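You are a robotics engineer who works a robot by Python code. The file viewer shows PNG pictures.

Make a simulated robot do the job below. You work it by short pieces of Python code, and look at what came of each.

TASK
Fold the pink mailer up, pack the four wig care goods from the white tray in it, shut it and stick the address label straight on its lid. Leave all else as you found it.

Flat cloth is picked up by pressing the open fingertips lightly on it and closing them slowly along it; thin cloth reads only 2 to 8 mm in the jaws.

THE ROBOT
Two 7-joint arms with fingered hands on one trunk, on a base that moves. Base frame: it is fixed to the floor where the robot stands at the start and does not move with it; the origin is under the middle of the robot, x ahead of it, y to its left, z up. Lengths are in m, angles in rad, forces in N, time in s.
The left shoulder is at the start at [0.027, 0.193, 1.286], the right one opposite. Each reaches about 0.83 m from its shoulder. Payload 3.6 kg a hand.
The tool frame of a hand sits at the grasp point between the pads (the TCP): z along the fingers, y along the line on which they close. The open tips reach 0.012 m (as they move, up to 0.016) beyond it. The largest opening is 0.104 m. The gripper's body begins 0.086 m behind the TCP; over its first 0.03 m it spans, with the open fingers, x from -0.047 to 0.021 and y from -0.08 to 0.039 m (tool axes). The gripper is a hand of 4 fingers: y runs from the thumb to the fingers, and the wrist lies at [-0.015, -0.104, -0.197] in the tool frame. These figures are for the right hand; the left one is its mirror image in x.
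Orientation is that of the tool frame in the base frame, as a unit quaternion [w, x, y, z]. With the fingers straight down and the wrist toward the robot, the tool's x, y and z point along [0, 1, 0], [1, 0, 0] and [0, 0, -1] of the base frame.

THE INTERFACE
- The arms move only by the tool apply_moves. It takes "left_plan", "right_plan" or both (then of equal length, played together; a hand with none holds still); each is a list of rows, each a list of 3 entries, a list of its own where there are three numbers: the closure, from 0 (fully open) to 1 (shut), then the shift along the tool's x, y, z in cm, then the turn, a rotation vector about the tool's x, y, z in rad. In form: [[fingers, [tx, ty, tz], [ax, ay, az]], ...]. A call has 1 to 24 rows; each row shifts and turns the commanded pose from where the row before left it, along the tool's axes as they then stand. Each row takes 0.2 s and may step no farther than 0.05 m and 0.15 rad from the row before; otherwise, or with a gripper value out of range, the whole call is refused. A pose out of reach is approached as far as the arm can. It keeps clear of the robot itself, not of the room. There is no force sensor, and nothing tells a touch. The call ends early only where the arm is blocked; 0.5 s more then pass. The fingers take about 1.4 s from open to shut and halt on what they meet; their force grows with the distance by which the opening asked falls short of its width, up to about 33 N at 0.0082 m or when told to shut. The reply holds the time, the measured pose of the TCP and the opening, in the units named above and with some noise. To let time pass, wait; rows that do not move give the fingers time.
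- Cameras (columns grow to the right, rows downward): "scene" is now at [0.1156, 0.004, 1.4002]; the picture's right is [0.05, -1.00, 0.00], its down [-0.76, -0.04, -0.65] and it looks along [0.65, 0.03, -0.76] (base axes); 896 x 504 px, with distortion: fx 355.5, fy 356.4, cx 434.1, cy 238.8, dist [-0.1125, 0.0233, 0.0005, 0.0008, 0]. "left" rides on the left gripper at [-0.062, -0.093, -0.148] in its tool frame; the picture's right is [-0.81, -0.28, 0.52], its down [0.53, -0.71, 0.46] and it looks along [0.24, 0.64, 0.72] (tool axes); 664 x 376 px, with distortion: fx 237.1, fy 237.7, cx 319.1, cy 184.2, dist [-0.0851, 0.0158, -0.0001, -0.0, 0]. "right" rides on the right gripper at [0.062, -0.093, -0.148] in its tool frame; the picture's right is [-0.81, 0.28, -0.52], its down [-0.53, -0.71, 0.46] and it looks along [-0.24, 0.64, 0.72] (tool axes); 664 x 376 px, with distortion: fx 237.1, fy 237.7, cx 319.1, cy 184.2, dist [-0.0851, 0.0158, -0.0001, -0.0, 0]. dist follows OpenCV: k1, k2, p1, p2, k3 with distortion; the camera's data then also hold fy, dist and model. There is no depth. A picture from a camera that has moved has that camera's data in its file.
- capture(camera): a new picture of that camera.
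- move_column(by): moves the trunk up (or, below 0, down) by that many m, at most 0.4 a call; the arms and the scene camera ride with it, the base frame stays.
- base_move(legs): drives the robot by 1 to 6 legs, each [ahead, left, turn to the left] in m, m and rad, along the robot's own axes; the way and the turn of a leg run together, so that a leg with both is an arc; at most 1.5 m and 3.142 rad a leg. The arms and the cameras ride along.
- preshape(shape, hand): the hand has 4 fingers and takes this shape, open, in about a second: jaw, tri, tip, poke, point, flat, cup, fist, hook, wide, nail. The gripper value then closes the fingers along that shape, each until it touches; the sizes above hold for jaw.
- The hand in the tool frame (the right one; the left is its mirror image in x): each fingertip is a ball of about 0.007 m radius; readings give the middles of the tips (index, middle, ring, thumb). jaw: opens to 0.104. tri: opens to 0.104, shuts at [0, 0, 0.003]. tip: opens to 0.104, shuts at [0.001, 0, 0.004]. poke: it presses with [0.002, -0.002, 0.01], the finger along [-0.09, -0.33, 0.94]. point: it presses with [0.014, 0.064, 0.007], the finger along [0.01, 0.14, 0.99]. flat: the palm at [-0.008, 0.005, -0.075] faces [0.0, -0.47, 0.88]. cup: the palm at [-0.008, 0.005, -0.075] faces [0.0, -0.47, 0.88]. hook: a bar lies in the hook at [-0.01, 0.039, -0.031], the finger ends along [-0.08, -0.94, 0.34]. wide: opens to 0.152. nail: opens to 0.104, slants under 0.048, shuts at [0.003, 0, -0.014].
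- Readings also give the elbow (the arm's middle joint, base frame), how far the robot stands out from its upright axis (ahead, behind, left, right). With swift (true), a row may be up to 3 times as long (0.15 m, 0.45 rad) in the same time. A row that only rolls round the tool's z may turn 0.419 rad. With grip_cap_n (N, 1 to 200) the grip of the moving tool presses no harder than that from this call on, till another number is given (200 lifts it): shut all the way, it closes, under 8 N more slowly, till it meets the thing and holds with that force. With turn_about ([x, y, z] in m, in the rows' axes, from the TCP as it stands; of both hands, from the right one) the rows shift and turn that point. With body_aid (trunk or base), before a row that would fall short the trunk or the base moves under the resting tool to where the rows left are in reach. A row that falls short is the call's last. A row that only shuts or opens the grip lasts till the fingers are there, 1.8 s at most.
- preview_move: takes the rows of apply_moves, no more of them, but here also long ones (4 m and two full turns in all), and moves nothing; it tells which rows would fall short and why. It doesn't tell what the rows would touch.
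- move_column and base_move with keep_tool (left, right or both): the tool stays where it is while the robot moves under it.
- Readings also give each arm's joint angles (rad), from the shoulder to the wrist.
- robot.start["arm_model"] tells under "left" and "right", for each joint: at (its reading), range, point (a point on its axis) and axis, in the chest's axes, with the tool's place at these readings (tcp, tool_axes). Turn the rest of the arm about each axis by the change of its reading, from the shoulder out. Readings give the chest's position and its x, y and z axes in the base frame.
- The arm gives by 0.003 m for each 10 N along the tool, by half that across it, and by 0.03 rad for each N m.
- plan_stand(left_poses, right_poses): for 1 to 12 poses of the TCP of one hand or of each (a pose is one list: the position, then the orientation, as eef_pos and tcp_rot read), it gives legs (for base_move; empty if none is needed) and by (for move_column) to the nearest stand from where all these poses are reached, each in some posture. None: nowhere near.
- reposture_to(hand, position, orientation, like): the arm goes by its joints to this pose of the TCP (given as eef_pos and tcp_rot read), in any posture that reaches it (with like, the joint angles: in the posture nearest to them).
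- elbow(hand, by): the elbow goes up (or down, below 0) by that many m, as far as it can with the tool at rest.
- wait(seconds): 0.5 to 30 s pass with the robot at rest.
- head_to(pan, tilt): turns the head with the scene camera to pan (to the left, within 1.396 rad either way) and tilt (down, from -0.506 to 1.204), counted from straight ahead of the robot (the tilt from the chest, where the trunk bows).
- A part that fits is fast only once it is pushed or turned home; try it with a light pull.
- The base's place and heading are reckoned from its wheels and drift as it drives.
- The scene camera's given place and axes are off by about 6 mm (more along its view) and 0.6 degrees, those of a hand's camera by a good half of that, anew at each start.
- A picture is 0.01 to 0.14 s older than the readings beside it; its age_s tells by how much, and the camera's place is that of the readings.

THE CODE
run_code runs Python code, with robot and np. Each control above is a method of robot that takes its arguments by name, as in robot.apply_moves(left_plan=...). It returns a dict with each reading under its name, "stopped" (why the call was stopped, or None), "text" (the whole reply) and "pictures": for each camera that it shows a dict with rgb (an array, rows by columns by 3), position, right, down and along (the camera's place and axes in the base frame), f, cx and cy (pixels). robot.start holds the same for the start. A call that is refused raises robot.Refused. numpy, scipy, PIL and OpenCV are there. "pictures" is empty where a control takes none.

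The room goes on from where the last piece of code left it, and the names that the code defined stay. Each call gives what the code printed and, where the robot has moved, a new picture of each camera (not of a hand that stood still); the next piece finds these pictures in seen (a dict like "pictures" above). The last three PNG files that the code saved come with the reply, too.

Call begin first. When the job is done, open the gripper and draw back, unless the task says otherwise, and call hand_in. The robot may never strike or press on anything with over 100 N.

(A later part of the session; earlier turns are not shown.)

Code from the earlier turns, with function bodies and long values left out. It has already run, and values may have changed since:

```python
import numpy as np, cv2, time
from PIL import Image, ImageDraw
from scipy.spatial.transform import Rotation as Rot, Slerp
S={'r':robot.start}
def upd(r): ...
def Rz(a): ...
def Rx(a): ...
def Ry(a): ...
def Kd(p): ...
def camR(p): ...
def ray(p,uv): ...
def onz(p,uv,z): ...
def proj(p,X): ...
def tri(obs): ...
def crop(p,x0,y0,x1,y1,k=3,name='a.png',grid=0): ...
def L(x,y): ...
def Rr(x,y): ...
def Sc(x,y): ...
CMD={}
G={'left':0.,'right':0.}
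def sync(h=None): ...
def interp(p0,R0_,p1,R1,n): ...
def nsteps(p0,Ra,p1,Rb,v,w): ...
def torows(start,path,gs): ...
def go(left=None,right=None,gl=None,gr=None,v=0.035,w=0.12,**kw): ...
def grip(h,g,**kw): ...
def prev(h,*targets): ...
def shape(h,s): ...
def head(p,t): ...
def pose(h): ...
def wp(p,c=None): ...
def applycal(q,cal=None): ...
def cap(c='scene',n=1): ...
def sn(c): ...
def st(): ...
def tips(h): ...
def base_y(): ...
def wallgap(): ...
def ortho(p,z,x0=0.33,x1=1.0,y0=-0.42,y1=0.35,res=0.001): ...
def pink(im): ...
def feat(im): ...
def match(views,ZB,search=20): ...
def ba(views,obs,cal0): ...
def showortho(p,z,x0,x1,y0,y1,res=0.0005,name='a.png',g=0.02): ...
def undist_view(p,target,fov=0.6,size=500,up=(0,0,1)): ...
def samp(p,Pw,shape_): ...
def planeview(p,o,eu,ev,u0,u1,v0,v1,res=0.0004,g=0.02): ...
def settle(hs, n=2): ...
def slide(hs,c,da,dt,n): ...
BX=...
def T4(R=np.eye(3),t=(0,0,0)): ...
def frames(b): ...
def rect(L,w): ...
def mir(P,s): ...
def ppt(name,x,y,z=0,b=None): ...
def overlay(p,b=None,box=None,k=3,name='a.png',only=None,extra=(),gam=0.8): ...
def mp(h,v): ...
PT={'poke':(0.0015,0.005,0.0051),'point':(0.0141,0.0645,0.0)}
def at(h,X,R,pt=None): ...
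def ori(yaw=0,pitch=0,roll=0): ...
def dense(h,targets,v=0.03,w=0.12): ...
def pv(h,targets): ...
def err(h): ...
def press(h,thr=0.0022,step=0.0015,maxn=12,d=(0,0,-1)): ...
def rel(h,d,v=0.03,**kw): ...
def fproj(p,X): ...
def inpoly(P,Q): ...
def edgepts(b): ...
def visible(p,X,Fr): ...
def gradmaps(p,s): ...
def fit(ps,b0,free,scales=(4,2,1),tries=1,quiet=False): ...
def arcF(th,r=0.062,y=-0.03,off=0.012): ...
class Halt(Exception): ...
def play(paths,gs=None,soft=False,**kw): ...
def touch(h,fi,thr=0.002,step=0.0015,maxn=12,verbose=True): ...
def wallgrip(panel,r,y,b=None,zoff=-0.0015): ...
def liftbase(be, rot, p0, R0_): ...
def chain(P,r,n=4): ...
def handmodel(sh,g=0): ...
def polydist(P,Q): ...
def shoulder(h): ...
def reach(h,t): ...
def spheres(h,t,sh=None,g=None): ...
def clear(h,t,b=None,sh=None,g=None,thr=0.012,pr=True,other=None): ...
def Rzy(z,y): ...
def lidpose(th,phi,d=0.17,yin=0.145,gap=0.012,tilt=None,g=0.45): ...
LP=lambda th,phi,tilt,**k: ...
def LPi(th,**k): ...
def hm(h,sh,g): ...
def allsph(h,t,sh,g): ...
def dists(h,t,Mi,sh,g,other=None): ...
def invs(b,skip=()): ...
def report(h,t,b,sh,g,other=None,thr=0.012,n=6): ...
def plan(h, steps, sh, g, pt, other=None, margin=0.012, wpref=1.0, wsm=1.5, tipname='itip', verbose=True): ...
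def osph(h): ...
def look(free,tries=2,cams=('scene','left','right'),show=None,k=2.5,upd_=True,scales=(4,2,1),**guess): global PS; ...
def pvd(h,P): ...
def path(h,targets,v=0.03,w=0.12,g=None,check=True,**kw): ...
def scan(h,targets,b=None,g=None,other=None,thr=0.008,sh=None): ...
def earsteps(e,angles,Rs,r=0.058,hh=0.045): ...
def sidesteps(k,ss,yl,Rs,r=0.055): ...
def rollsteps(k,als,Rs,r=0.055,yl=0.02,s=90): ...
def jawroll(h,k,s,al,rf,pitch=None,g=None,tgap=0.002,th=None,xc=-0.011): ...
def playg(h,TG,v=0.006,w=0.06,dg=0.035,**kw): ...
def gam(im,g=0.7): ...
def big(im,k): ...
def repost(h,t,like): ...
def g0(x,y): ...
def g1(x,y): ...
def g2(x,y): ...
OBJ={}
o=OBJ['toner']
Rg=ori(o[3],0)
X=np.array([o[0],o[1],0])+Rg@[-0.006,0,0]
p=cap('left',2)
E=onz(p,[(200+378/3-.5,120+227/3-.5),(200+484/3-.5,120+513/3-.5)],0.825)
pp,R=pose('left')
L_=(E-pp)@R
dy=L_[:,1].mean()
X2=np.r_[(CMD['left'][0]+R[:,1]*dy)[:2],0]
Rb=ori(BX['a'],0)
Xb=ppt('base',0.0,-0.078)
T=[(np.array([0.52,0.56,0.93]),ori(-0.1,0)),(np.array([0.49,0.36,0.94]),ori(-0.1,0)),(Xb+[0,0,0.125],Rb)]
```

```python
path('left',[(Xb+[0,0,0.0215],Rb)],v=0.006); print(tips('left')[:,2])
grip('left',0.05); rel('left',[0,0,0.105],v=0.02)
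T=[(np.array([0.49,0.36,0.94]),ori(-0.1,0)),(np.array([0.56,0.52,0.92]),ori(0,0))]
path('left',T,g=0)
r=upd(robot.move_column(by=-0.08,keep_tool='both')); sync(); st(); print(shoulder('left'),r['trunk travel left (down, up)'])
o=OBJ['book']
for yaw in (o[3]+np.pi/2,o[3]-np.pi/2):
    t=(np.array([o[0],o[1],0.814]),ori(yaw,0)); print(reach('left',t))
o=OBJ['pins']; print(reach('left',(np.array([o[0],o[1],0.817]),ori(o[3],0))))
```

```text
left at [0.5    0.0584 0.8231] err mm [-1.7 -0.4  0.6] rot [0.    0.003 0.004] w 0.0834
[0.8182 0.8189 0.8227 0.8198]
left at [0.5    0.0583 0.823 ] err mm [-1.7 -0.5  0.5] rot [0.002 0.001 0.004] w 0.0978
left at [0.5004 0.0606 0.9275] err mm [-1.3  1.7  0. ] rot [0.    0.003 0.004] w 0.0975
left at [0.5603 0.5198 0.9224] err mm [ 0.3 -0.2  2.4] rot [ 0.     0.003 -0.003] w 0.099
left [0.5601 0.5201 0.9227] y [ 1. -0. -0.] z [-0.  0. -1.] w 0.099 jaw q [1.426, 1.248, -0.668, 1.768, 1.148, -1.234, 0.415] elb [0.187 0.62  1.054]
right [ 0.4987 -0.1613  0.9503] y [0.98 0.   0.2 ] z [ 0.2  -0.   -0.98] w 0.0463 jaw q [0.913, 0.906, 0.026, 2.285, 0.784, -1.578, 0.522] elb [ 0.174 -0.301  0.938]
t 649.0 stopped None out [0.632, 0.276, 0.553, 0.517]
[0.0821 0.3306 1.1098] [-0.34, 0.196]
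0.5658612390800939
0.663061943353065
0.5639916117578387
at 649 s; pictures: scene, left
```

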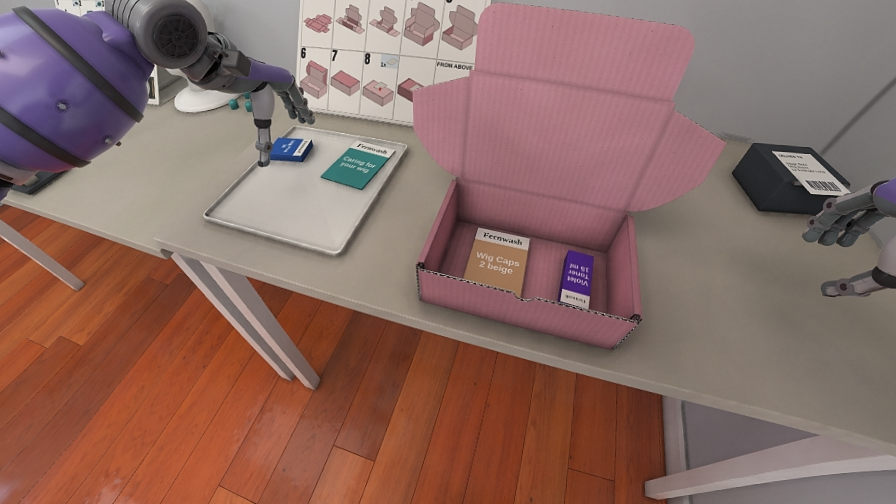

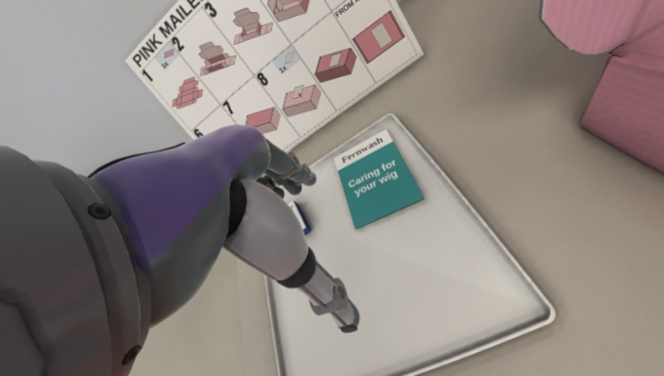

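```python
shape('left','flat'); o=OBJ['book']
Rg=ori(0,0); PT['flat']=(-0.0116,0.1019,-0.0149)
t=at('left',[o[0]+0.005,o[1],0.85],Rg); path('left',[t]); settle(['left'],2)
path('left',[at('left',[o[0]+0.005,o[1],0.819],Rg)],v=0.015)
touch('left',1,thr=0.0015,step=0.0015,maxn=10); rel('left',[0,0,-0.003],quiet=True); print(tips('left'))
slide(['left'],(o[0],o[1]),0.1,(-0.06,0.015),12)
p=cap('scene',2); showortho(p,0.803,0.42,0.80,0.34,0.72,0.0005)
```

```text
left at [0.568  0.4565 0.836 ] err mm [-0.3 -0.7  0.9] rot [-0.006  0.001 -0.   ] w 0.0961
left at [0.5671 0.4588 0.8024] err mm [-1.2  1.7 -1.7] rot [ 0.004 -0.005 -0.003] w 0.0961
left touch [(0.8223, 0.5), (0.8211, 0.8), (0.8197, 0.9), (0.8178, 0.5), (0.816, 0.2), (0.8149, 0.6), (0.8141, 1.3), (0.814, 2.7)] cmd [0.5683 0.4571 0.7921]
[[0.664  0.4449 0.8167]
 [0.6772 0.4686 0.8124]
 [0.6666 0.4895 0.815 ]
 [0.624  0.4155 0.8379]]
left at [0.5125 0.4631 0.7914] err mm [2.5 0.6 2.3] rot [ 0.002 -0.024 -0.003] w 0.0961
at 661 s; pictures: scene, left, a.png
```

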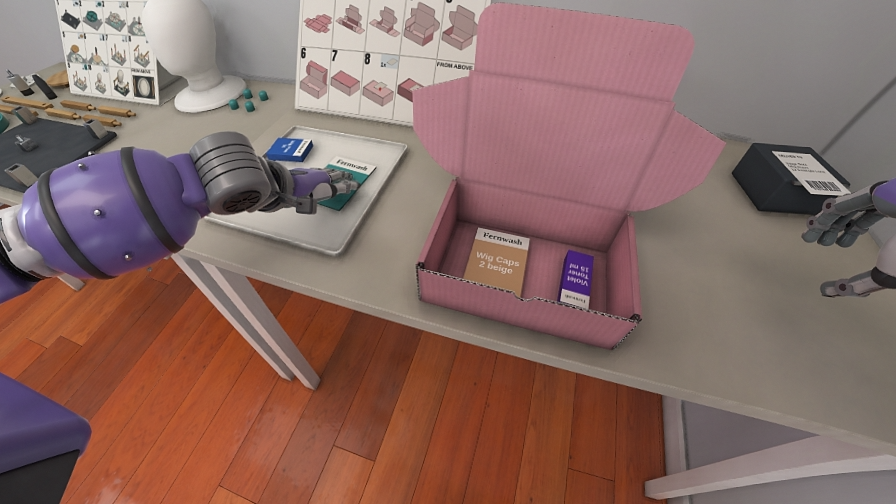

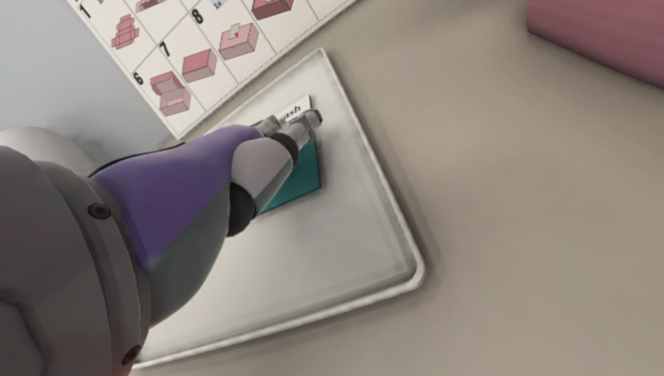

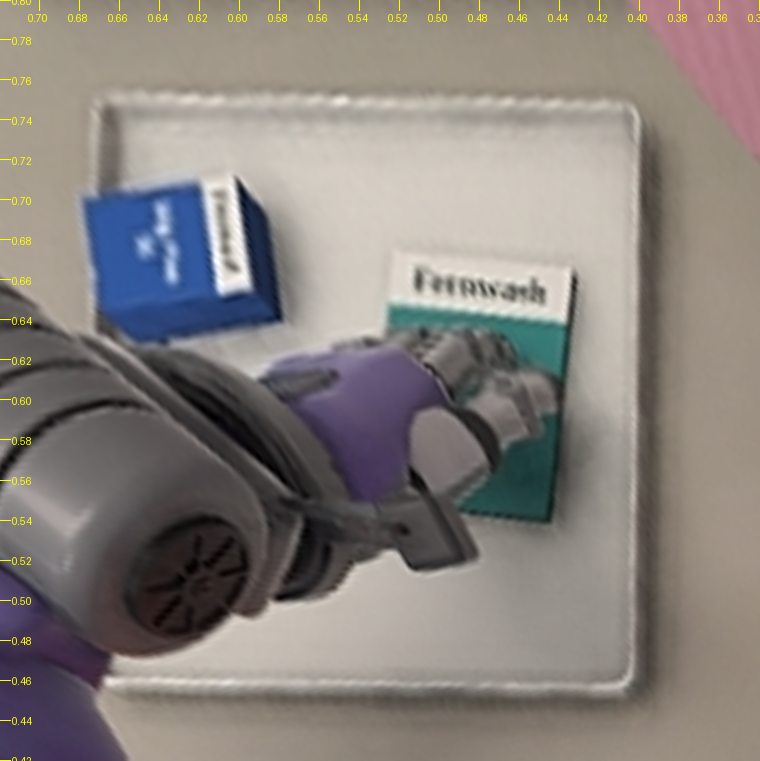

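```python
slide(['left'],(0.607,0.484),0.25,(-0.055,0.02),12)
rel('left',[0,0,0.05],v=0.015)
path('left',[(np.array([0.52,0.60,0.93]),ori(0.1,0))]); shape('left','jaw')
p=cap('left',3); showortho(p,0.8037,0.44,0.68,0.38,0.62,0.0003,g=0.01)
```

```text
left at [0.4655 0.4606 0.7915] err mm [2.2 1.4 2.4] rot [ 0.014 -0.024 -0.006] w 0.0961
left at [0.4625 0.4591 0.8395] err mm [-0.8 -0.1  0.4] rot [ 0.004 -0.004 -0.003] w 0.0961
left at [0.519  0.5998 0.9286] err mm [-1.  -0.2 -1.4] rot [ 0.002  0.001 -0.003] w 0.0961
at 668 s; pictures: scene, left, a.png
```

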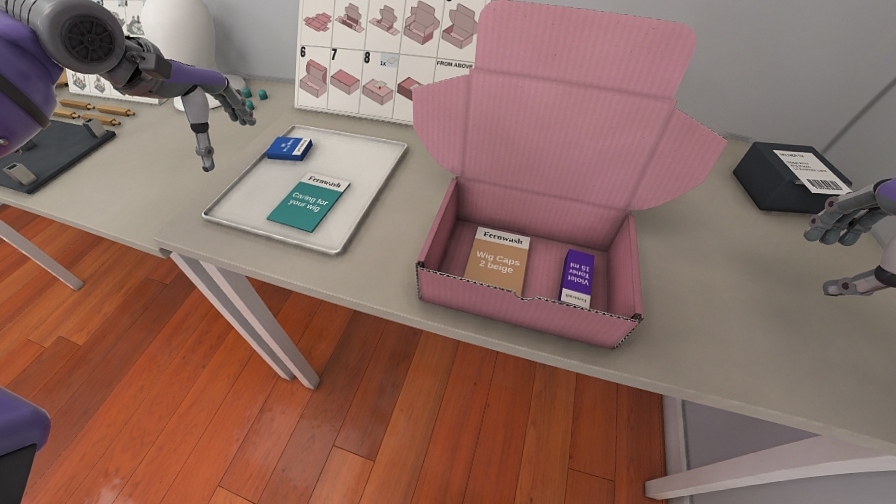

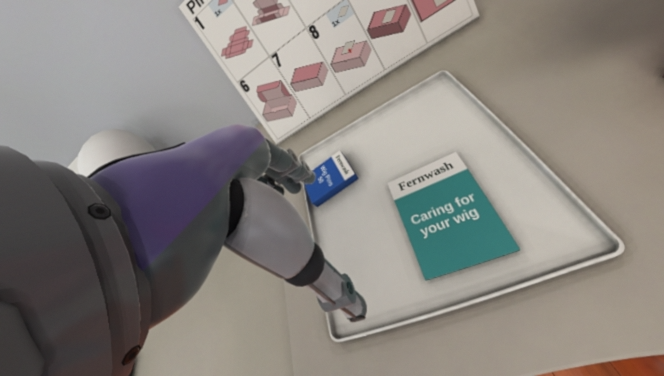

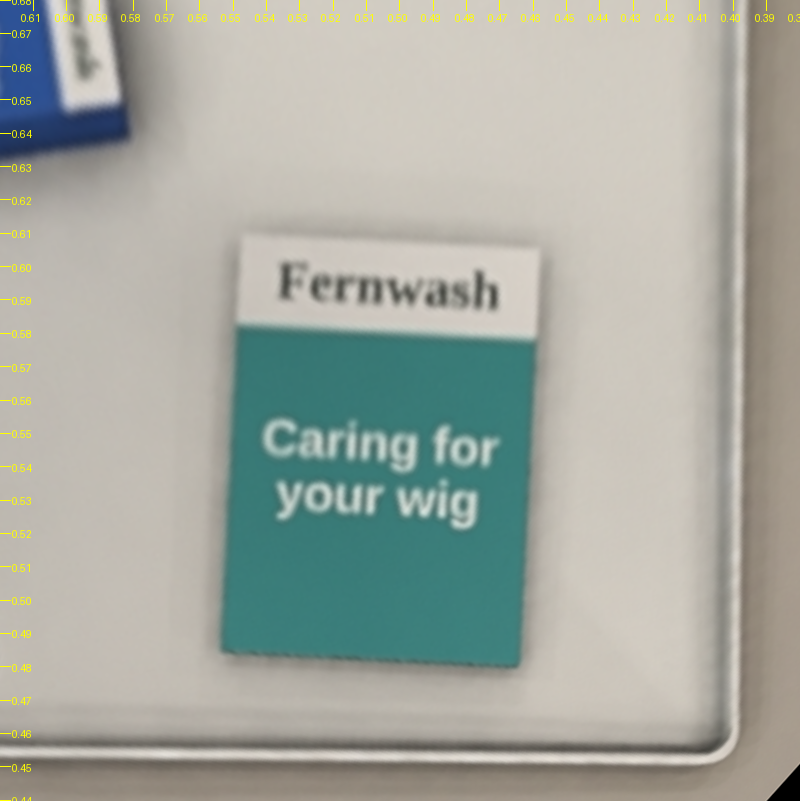

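```python
Rg=ori(-0.047-np.pi/2,0); X=np.array([0.545,0.5057,0])+Rg@[-0.005,0,0]
path('left',[(X+[0,0,0.89],Rg)]); grip('left',0,quiet=True); settle(['left'],3)
path('left',[(X+[0,0,0.824],Rg)],v=0.015); print(tips('left'),S['r']['left_joint angles'])
p=cap('left',2); im=crop(p,240,120,480,376,3,'a.png')
```

```text
left at [0.5393 0.5071 0.8867] err mm [-0.7  1.2 -3.3] rot [-0.001 -0.004  0.003] w 0.1015
left at [0.54   0.5048 0.8238] err mm [ 0.  -1.2 -0.2] rot [ 0.002 -0.    -0.004] w 0.1015
[[0.5305 0.4471 0.8206]
 [0.548  0.4453 0.819 ]
 [0.564  0.4447 0.8239]
 [0.5436 0.5644 0.8217]] [1.543, 0.857, -0.672, 0.944, 1.663, -1.749, -1.639]
at 674 s; pictures: scene, left, a.png
```

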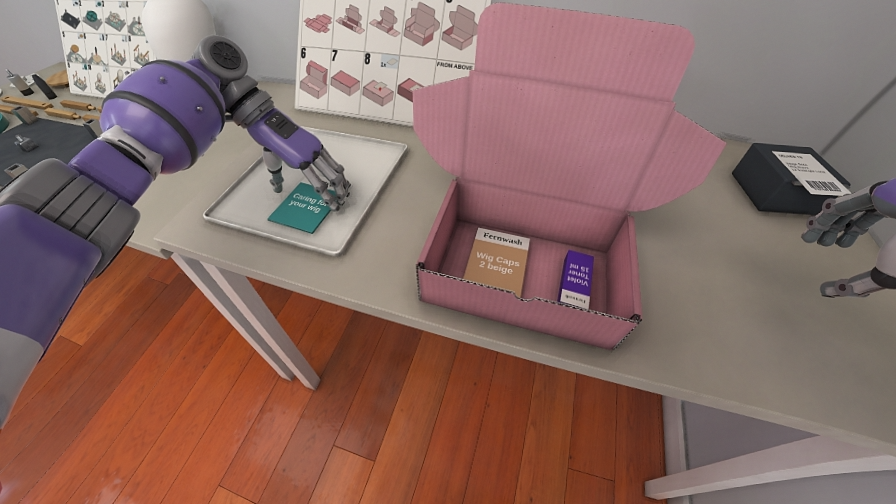

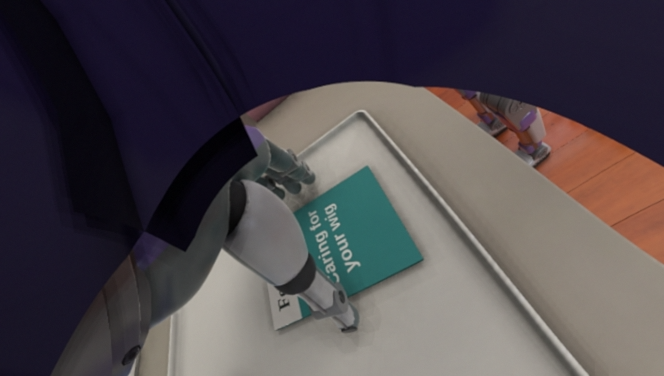

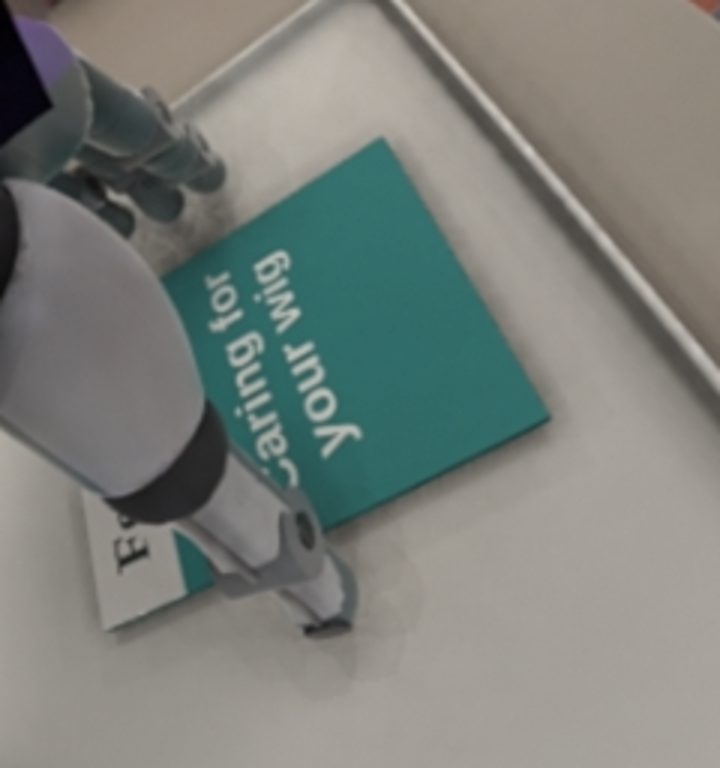

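```python
r=upd(robot.move_column(by=0.05,keep_tool='both')); r=upd(robot.elbow(hand='left',by=0.05)); sync(); st()
settle(['left'],2); path('left',[(X+[0,0,0.822],Rg)],v=0.015)
touch('left',1,thr=0.002,step=0.0015,maxn=10); print(tips('left'))
p0=cap('left',2)
grip('left',1,grip_cap_n=10); print(S['r']['left_fingertips'],tips('left')[:,2])
p1=cap('left',2)
rel('left',[0,0,0.024],v=0.004); print(S['r']['left_fingertips'])
p2=cap('left',2)
Image.fromarray(np.hstack([big(p['rgb'][130:360,250:440],3) for p in(p0,p1,p2)])).save('a.png')
```

```text
left [0.5404 0.5047 0.8246] y [-0.05 -1.   -0.  ] z [ 0.  0. -1.] w 0.1015 jaw q [1.749, 0.883, -1.431, 0.784, 2.143, -1.477, -1.831] elb [0.285 0.553 1.089]
right [ 0.4998 -0.1606  0.9491] y [0.98 0.   0.2 ] z [ 0.2  -0.   -0.98] w 0.0463 jaw q [0.731, 0.862, 0.01, 2.25, 0.681, -1.45, 0.489] elb [ 0.148 -0.29   0.966]
t 677.3 stopped None out [0.602, 0.261, 0.551, 0.508]
left at [0.5406 0.5053 0.8227] err mm [ 0.6 -0.6  0.7] rot [ 0.002 -0.002  0.001] w 0.1015
left touch [(0.8151, -1.3), (0.8165, 1.6), (0.8123, -1.1), (0.8113, -0.6), (0.8112, 0.8), (0.8105, 1.6), (0.8106, 3.2)] cmd [0.54   0.5059 0.8115]
[[0.5316 0.4486 0.8121]
 [0.5492 0.4469 0.8106]
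 [0.5652 0.4465 0.8156]
 [0.5437 0.5655 0.8114]]
left at [0.5398 0.5047 0.8146] err mm [-0.2 -1.2  3.1] rot [-0.011 -0.004  0.003] w 0.085
[[-0.0066, 0.0484, 0.0039], [0.0106, 0.0554, 0.0033], [0.0268, 0.0476, -0.0001], [-0.0002, -0.0515, 0.0022]] [0.8112 0.8119 0.8153 0.8119]
left at [0.54   0.5061 0.8351] err mm [-0.   0.2 -0.4] rot [ 0.002 -0.002  0.003] w 0.082
[[-0.006, 0.054, 0.0032], [0.0112, 0.0301, 0.0042], [0.0265, 0.0417, 0.0001], [0.0004, -0.0552, 0.0027]]
at 686 s; pictures: scene, left, a.png
```

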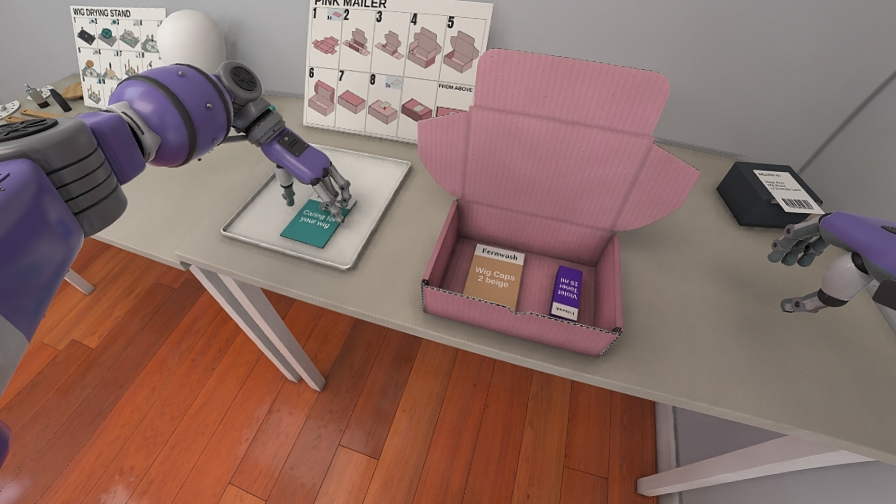

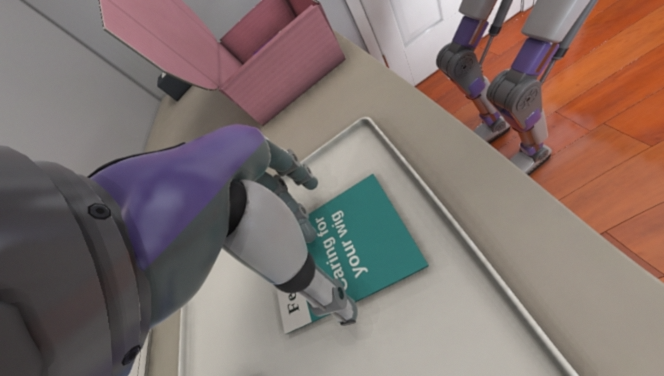

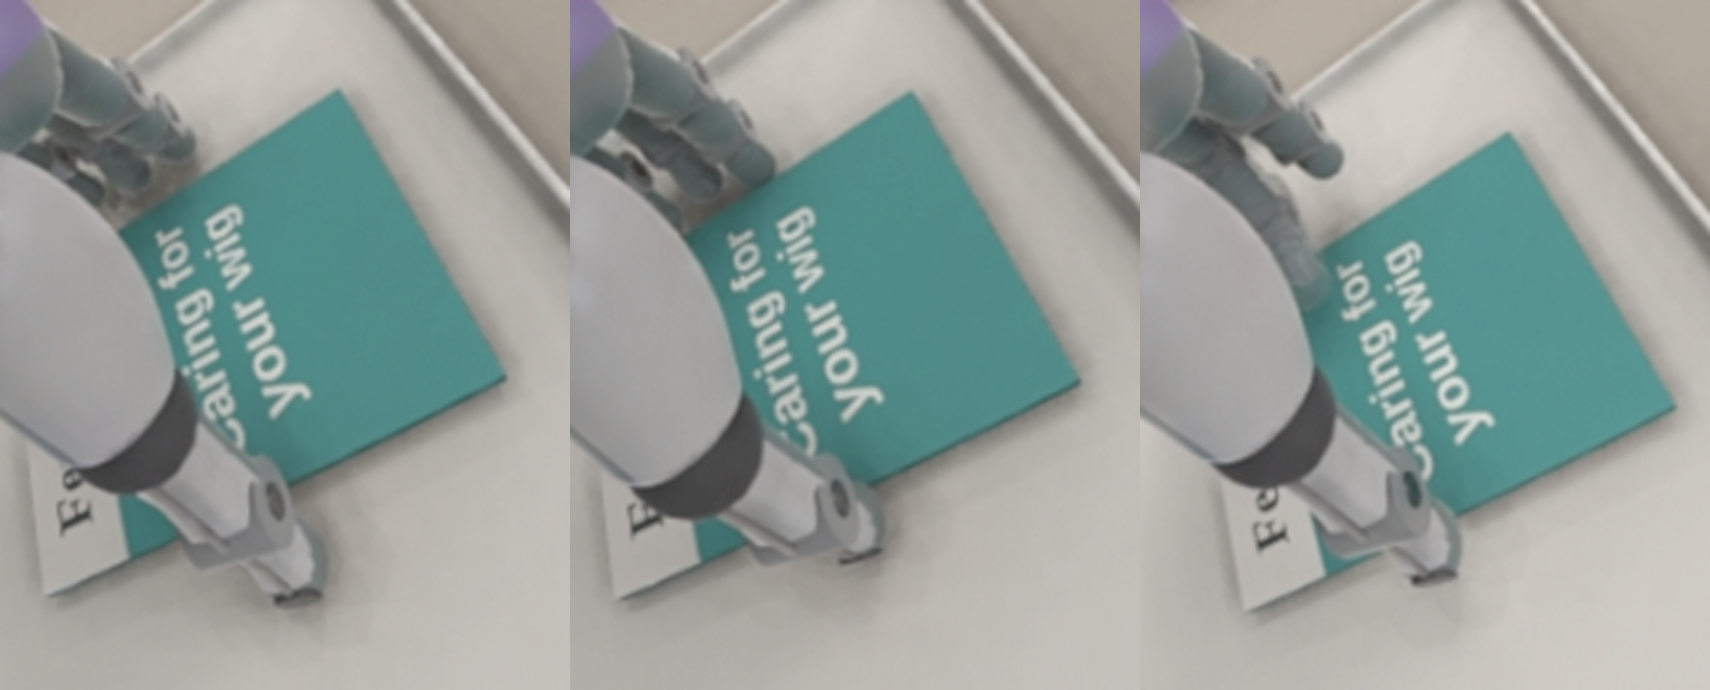

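```python
import inspect
grip('left',0.0,grip_cap_n=200)
st()
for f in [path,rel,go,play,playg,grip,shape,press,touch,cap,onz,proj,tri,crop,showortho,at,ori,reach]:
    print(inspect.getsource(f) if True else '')
```

```text
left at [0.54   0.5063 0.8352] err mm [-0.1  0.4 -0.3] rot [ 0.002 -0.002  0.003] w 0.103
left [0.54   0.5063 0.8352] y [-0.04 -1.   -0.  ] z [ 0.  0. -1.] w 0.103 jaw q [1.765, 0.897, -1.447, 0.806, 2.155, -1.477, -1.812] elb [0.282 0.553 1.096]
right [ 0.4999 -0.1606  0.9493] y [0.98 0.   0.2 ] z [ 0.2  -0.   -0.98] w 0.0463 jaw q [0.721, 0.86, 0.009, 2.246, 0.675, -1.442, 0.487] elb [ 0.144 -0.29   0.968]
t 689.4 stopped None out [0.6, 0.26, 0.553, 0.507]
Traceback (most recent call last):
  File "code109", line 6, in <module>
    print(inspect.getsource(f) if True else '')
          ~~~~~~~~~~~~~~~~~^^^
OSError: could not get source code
at 689 s; pictures: scene, left
```

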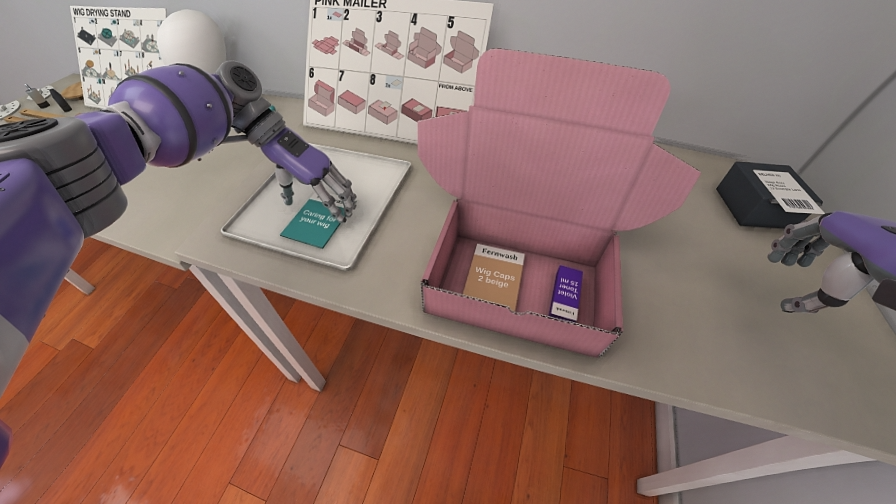

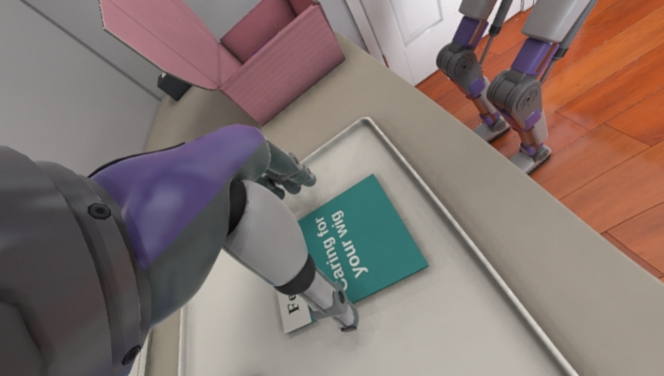

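```python
sync('left')
for sh in ['jaw','tri','tip','nail']:
    shape('left',sh)
    for g in [0.0,0.08,0.17,0.25]:
        play({'left':[CMD['left']]*2},{'left':g},quiet=True)
        print(sh,g,S['r']['left_width'],np.round(np.array(S['r']['left_fingertips'])*1000,1).tolist())
shape('left','jaw')
pl=cap('left',3); ps=cap('scene',3)
crop(pl,250,150,460,360,4,'a.png',20)
crop(ps,210,130,420,280,4,'b.png',20)
```

```text
jaw 0.0 0.1032 [[-6.1, 55.7, 4.0], [11.4, 59.1, 4.0], [27.0, 59.9, -0.4], [0.1, -58.3, 1.5]]
jaw 0.08 0.0964 [[-6.3, 52.3, 5.1], [11.0, 54.8, 3.7], [26.3, 55.1, -0.3], [-0.3, -53.1, 3.0]]
jaw 0.17 0.089 [[-5.7, 53.2, 5.1], [10.8, 51.4, 4.0], [27.4, 51.3, -0.3], [0.2, -50.1, 3.7]]
jaw 0.25 0.0762 [[-6.2, 46.1, 4.3], [11.1, 46.0, 4.2], [26.6, 46.7, -0.1], [0.6, -46.3, 2.4]]
tri 0.0 0.099 [[-9.0, 58.4, 3.4], [8.6, 59.3, 3.7], [24.7, -6.9, -55.0], [-0.7, -59.0, 1.6]]
tri 0.08 0.0965 [[-9.4, 48.9, 5.3], [9.4, 50.9, 5.8], [24.6, -6.9, -58.1], [0.0, -45.3, 4.7]]
tri 0.17 0.0884 [[-8.4, 50.0, 3.6], [9.0, 49.9, 3.9], [24.8, -7.0, -54.8], [-0.3, -50.8, 2.3]]
tri 0.25 0.0775 [[-9.2, 45.6, 4.0], [9.2, 45.3, 3.6], [24.8, -7.0, -54.8], [0.1, -46.5, 3.0]]
tip 0.0 0.0965 [[-1.2, 56.0, 2.9], [9.3, -4.3, -47.1], [24.8, -7.0, -54.8], [0.4, -58.9, 2.2]]
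tip 0.08 0.0958 [[-0.2, 52.2, 5.0], [9.3, -4.3, -47.1], [24.8, -7.0, -54.8], [0.3, -55.7, 3.2]]
tip 0.17 0.0879 [[0.1, 37.3, 6.6], [9.4, -3.9, -49.2], [24.8, -6.4, -56.4], [-0.3, -37.4, 4.8]]
tip 0.25 0.0774 [[-0.1, 46.4, 3.9], [8.0, -4.1, -47.5], [25.1, -6.6, -56.2], [0.5, -47.3, 3.4]]
nail 0.0 0.0936 [[0.3, 55.3, 2.4], [8.0, -4.1, -47.5], [25.1, -6.6, -56.2], [-0.1, -58.7, 1.9]]
nail 0.08 0.0938 [[0.2, 54.6, 3.7], [8.0, -4.1, -47.5], [25.1, -6.6, -56.2], [-0.4, -56.3, 2.6]]
nail 0.17 0.0867 [[0.5, 50.9, 4.6], [8.0, -4.1, -47.5], [25.2, -7.4, -54.4], [-0.5, -50.7, 3.2]]
nail 0.25 0.0757 [[0.3, 46.5, 4.8], [8.0, -4.1, -47.5], [25.2, -7.4, -54.4], [0.6, -47.9, 2.9]]
at 710 s; pictures: scene, a.png, b.png
```

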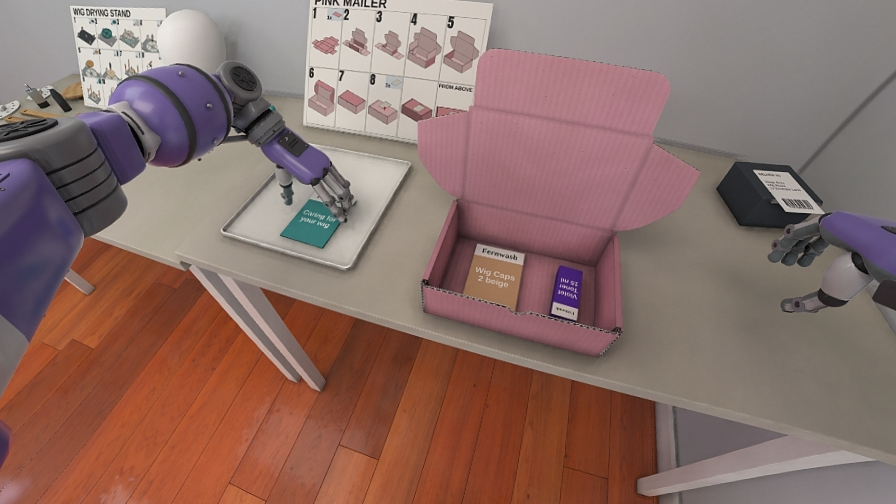

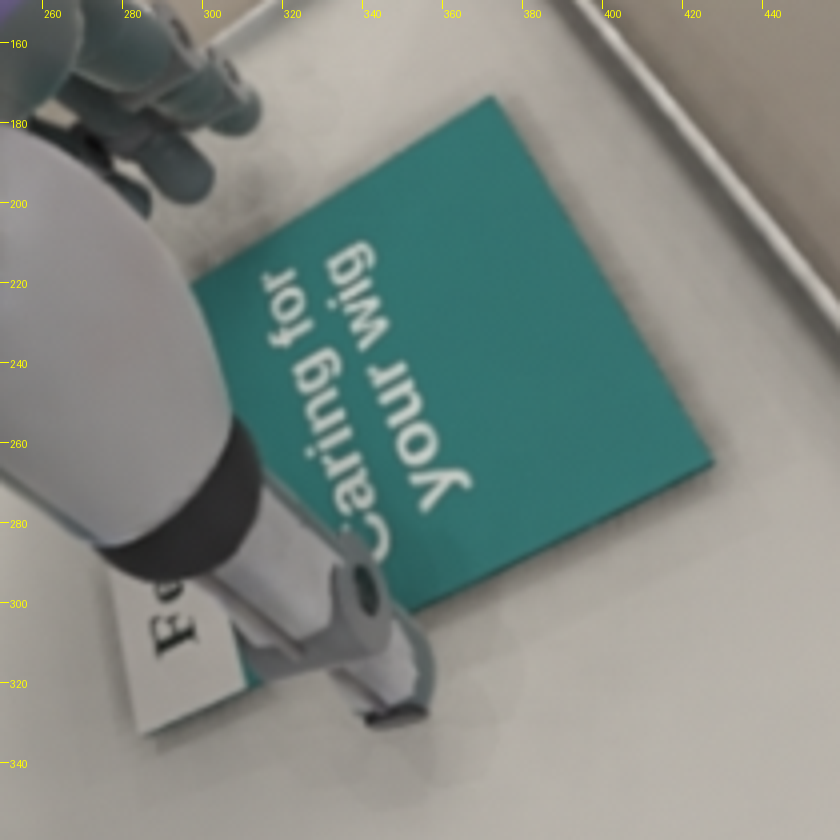

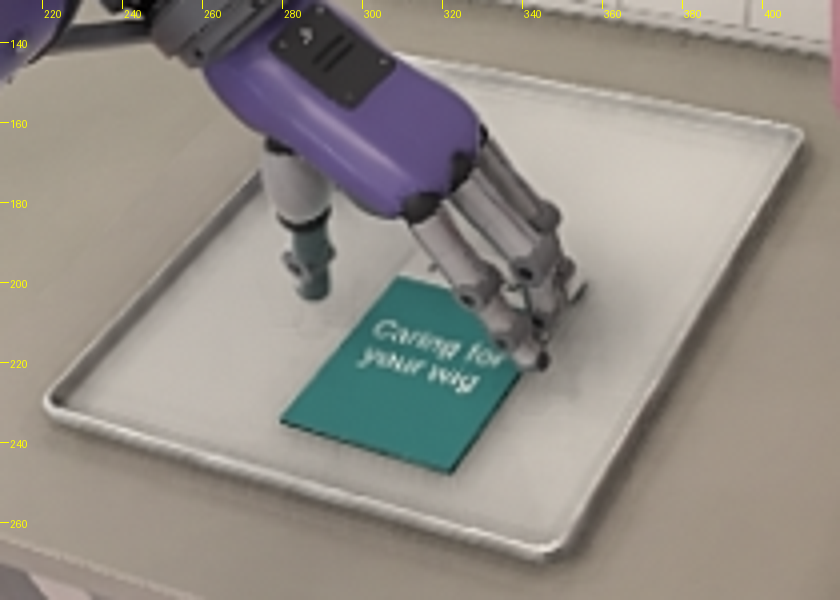

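```python
C=onz(pl,[(372.6,173.2),(427.5,264.5),(284.5,333.3)],0.8037); print(C, np.linalg.norm(C[1]-C[0]),np.linalg.norm(C[2]-C[1]))
C2=onz(ps,[(322,246.5),(279.5,234.3)],0.8037); print(C2)
cen=(C[0]+C[2])/2; yw=np.arctan2(*(C[2]-C[1])[1::-1]); print(cen,yw)
shape('left','tri')
Rb=ori(yw-np.pi/2,-0.015)
print(Rb@np.array([0,-0.05,0.0023]),Rb@np.array([0,0.05,0.0038]))
path('left',[(np.r_[cen[:2],0.826],Rb)],v=0.01)
upd(robot.wait(seconds=0.6)); print(tips('left'))
```

```text
[[0.4809 0.4676 0.8037]
 [0.4845 0.5571 0.8037]
 [0.609  0.5523 0.8037]] 0.0895916646203781 0.12453423185388277
[[0.4835 0.4675 0.8037]
 [0.4857 0.5562 0.8037]]
[0.5449 0.51   0.8037] -0.03835321324627221
[ 0.0019  0.05   -0.0015] [-0.0019 -0.0499 -0.0045]
left at [0.5448 0.5109 0.8264] err mm [-0.2  0.9  0.4] rot [-0.002  0.005 -0.004] w 0.1019
[[0.533  0.4532 0.8229]
 [0.5509 0.4507 0.8222]
 [0.5701 0.5168 0.8827]
 [0.5475 0.5699 0.8248]]
at 712 s; pictures: scene, left
```

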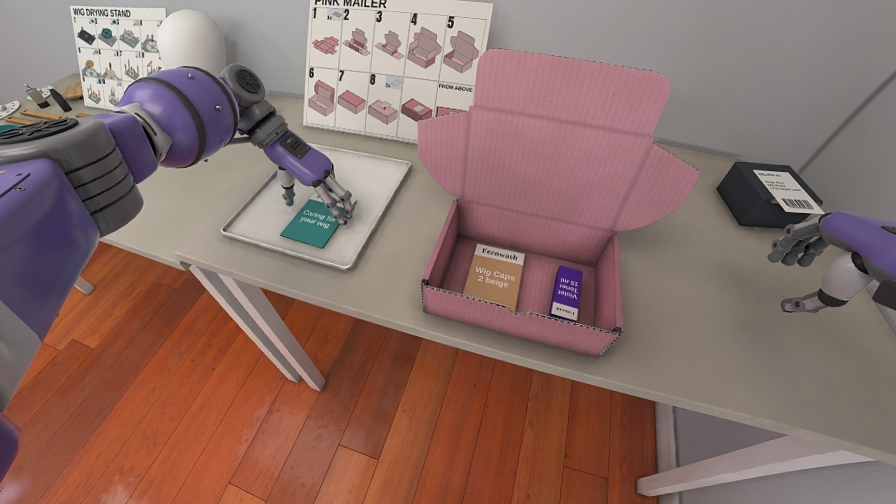

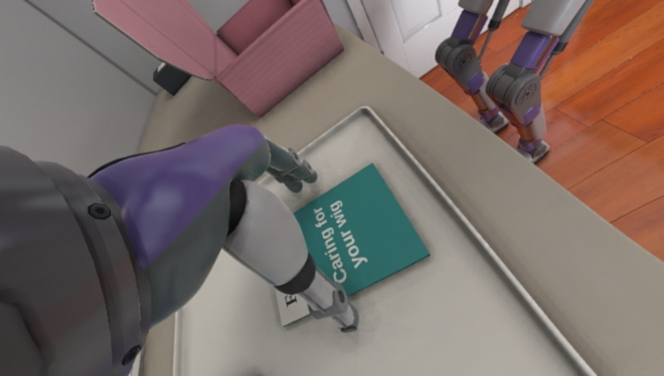

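```python
Rb=ori(yw-np.pi/2,0.012)
go(left=(np.r_[cen[:2],0.821],Rb),gl=0.07,v=0.004)
upd(robot.wait(seconds=1.0)); print(tips('left')[[0,1,3]])
for z in [0.818,0.817,0.816,0.815]:
    play({'left':[(np.r_[cen[:2],z],Rb)]*2},quiet=True)
    print(z,(err('left')*1000).round(1),tips('left')[[0,1,3]].round(4).tolist(),S['r']['left_width'])
pl=cap('left',3); ps=cap('scene',3)
crop(pl,250,150,460,360,4,'a.png',20)
crop(ps,260,170,370,260,8,'b.png',20)
```

```text
left at [0.5443 0.5094 0.8211] err mm [-0.6 -0.6  0.1] rot [ 0.002  0.003 -0.004] w 0.0951
[[0.5335 0.4542 0.8174]
 [0.5515 0.4542 0.8176]
 [0.5468 0.5652 0.817 ]]
0.818 [-0.9  0.9  0. ] [[0.5332, 0.4556, 0.8142], [0.5512, 0.4555, 0.8144], [0.5465, 0.5665, 0.8138]] 0.0964
0.817 [-0.1  0.9  0.4] [[0.534, 0.4555, 0.8136], [0.552, 0.4555, 0.8138], [0.5473, 0.5665, 0.8132]] 0.0964
0.816 [-0.9  0.6  1.1] [[0.5332, 0.4552, 0.8133], [0.5512, 0.4552, 0.8135], [0.5465, 0.5662, 0.8129]] 0.0964
0.815 [-0.6  0.5  0.2] [[0.5335, 0.4552, 0.8114], [0.5515, 0.4551, 0.8116], [0.5468, 0.5661, 0.811]] 0.0964
at 716 s; pictures: scene, left, a.png, b.png
```

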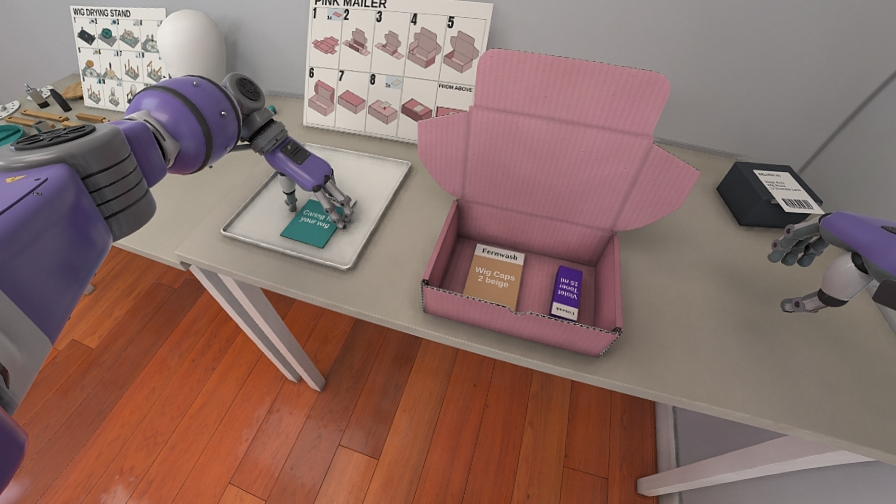

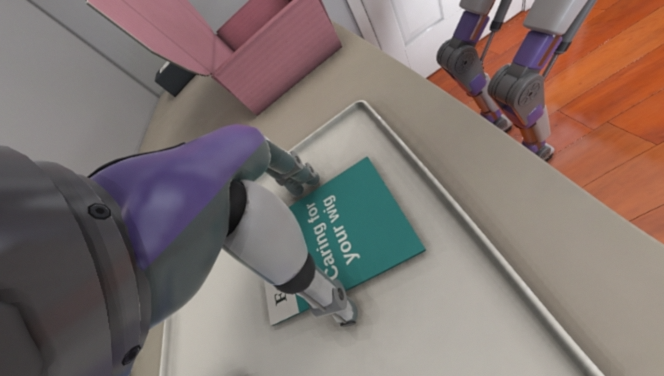

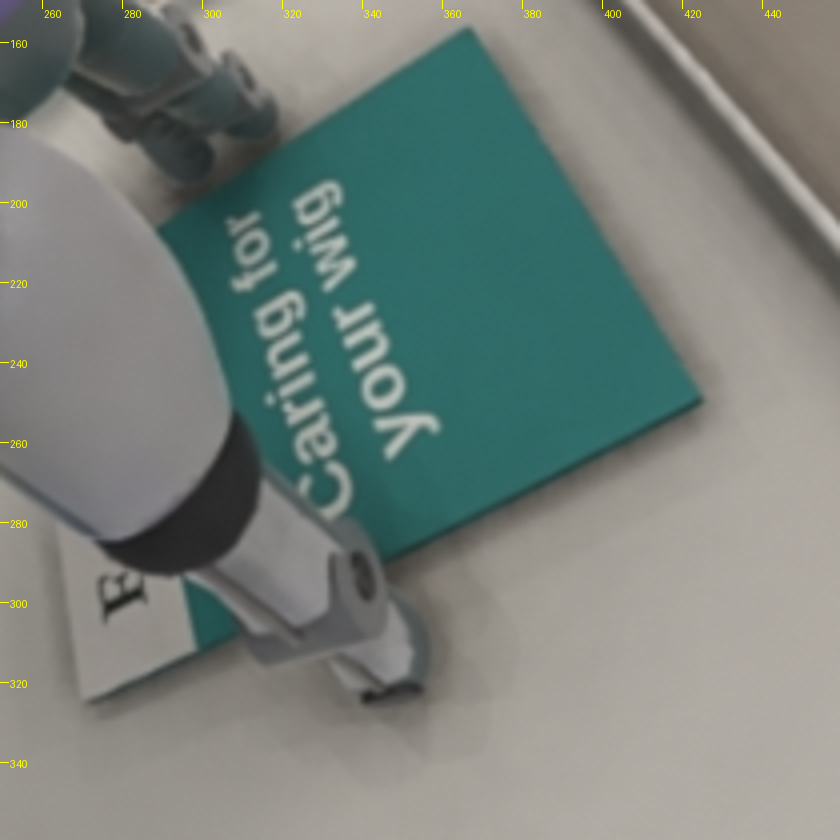

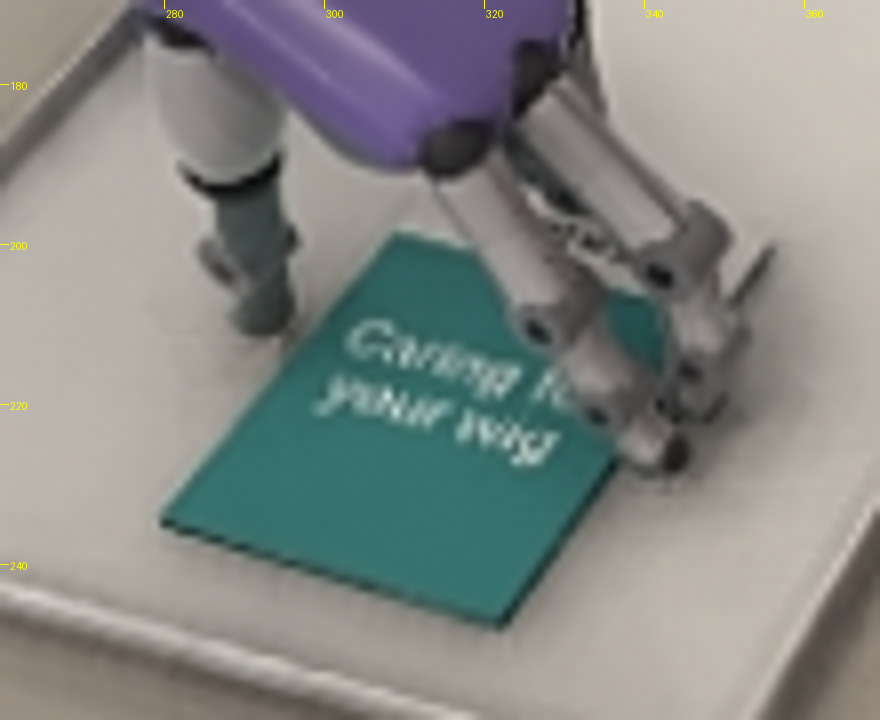

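```python
f0=np.array(S['r']['left_fingertips'])
for z in np.arange(0.8143,0.8105,-0.0007):
    play({'left':[(np.r_[cen[:2],z],Rb)]*2},quiet=True)
    d=(np.array(S['r']['left_fingertips'])-f0)[[0,1,3]]*1000
    ea=Rot.from_matrix(pose('left')[1]@CMD['left'][1].T).as_rotvec()
    print(round(z,4),(err('left')*1000).round(1),ea.round(3),tips('left')[[0,1,3],2].round(4),d.round(1).tolist())
    if np.abs(d).max()>0.6 or err('left')[2]>0.0018: break
```

```text
0.8143 [-0.2 -0.7  1.6] [ 0.002  0.003 -0.004] [0.8121 0.8123 0.8117] [[0.0, 0.0, 0.0], [0.0, 0.0, 0.0], [0.0, 0.0, 0.0]]
0.8136 [-0.5 -0.   1.2] [ 0.002  0.003 -0.004] [0.811  0.8112 0.8106] [[0.0, 0.0, 0.0], [0.0, 0.0, 0.0], [0.0, 0.0, 0.0]]
0.8129 [-0.3  0.3  1.6] [-0.004  0.002 -0.004] [0.811  0.8116 0.8099] [[0.0, 0.0, 0.0], [-0.9, 0.3, -0.3], [0.0, 0.0, 0.0]]
at 717 s; pictures: scene
```

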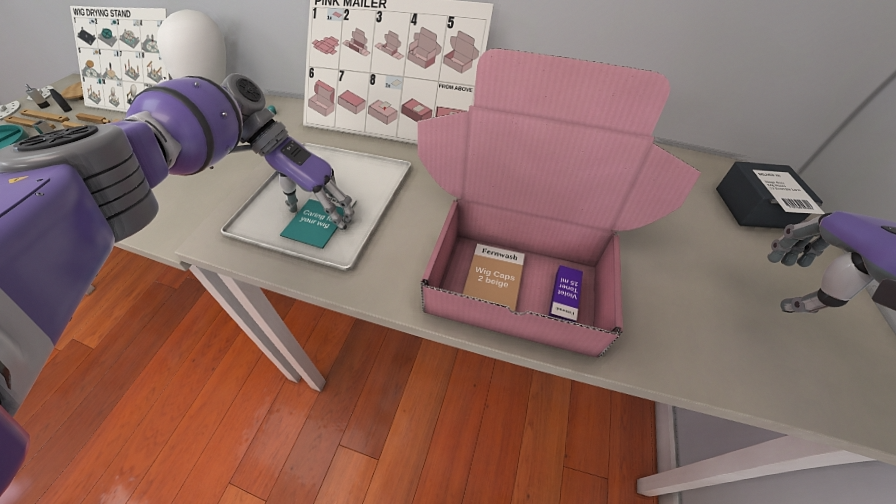

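```python
play({'left':[(np.r_[cen[:2],0.8145],Rb)]*2},quiet=True)
def show_t(h='left',idx=[0,1,3]):
    ea=Rot.from_matrix(pose(h)[1]@CMD[h][1].T).as_rotvec()
    print('g',round(G[h],2),'err',(err(h)*1000).round(1),ea.round(3),'w',S['r'][h+'_width'],tips(h)[idx].round(4).tolist(),(np.array(S['r'][h+'_fingertips'])[idx]*1000).round(1).tolist())
show_t()
for g in [0.13,0.18,0.24,0.3]:
    play({'left':[CMD['left']]*3},{'left':g},quiet=True); show_t()
pl=cap('left',3); ps=cap('scene',3)
crop(pl,250,150,460,360,4,'a.png',20)
crop(ps,260,170,370,260,8,'b.png',20)
```

```text
g 0.07 err [-0.5  0.4  0.8] [-0.004  0.002 -0.004] w 0.0971 [[0.5336, 0.455, 0.8118], [0.5507, 0.4547, 0.8124], [0.5469, 0.566, 0.8107]] [[-8.5, 55.7, 4.4], [8.6, 55.3, 3.8], [0.1, -55.7, 3.7]]
g 0.13 err [ 1.4 -1.2  3.5] [ 0.008  0.    -0.008] w 0.0911 [[0.5362, 0.4621, 0.8118], [0.5522, 0.457, 0.8148], [0.5483, 0.5553, 0.8138]] [[-8.0, 47.1, 6.4], [8.2, 51.4, 3.4], [-0.2, -46.6, 4.0]]
g 0.18 err [ 0.5 -0.5  1.6] [ 0.006  0.002 -0.006] w 0.0842 [[0.5341, 0.46, 0.8131], [0.5523, 0.4593, 0.8134], [0.5478, 0.5665, 0.8148]] [[-9.1, 49.9, 3.3], [9.1, 49.8, 3.0], [-0.1, -57.1, 1.0]]
g 0.24 err [ 0.4 -0.8  2.1] [ 0.006  0.002 -0.006] w 0.0794 [[0.534, 0.4629, 0.8129], [0.5514, 0.4613, 0.8128], [0.5479, 0.5592, 0.8147]] [[-9.3, 46.7, 4.0], [8.2, 47.5, 4.1], [0.3, -50.1, 1.6]]
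g 0.3 err [0.4 0.2 3.4] [ 0.002  0.003 -0.002] w 0.073 [[0.5358, 0.4692, 0.8134], [0.5523, 0.4658, 0.8143], [0.5478, 0.552, 0.8154]] [[-7.8, 41.3, 4.9], [8.8, 44.1, 4.0], [0.8, -41.9, 2.1]]
at 724 s; pictures: scene, left, a.png, b.png
```

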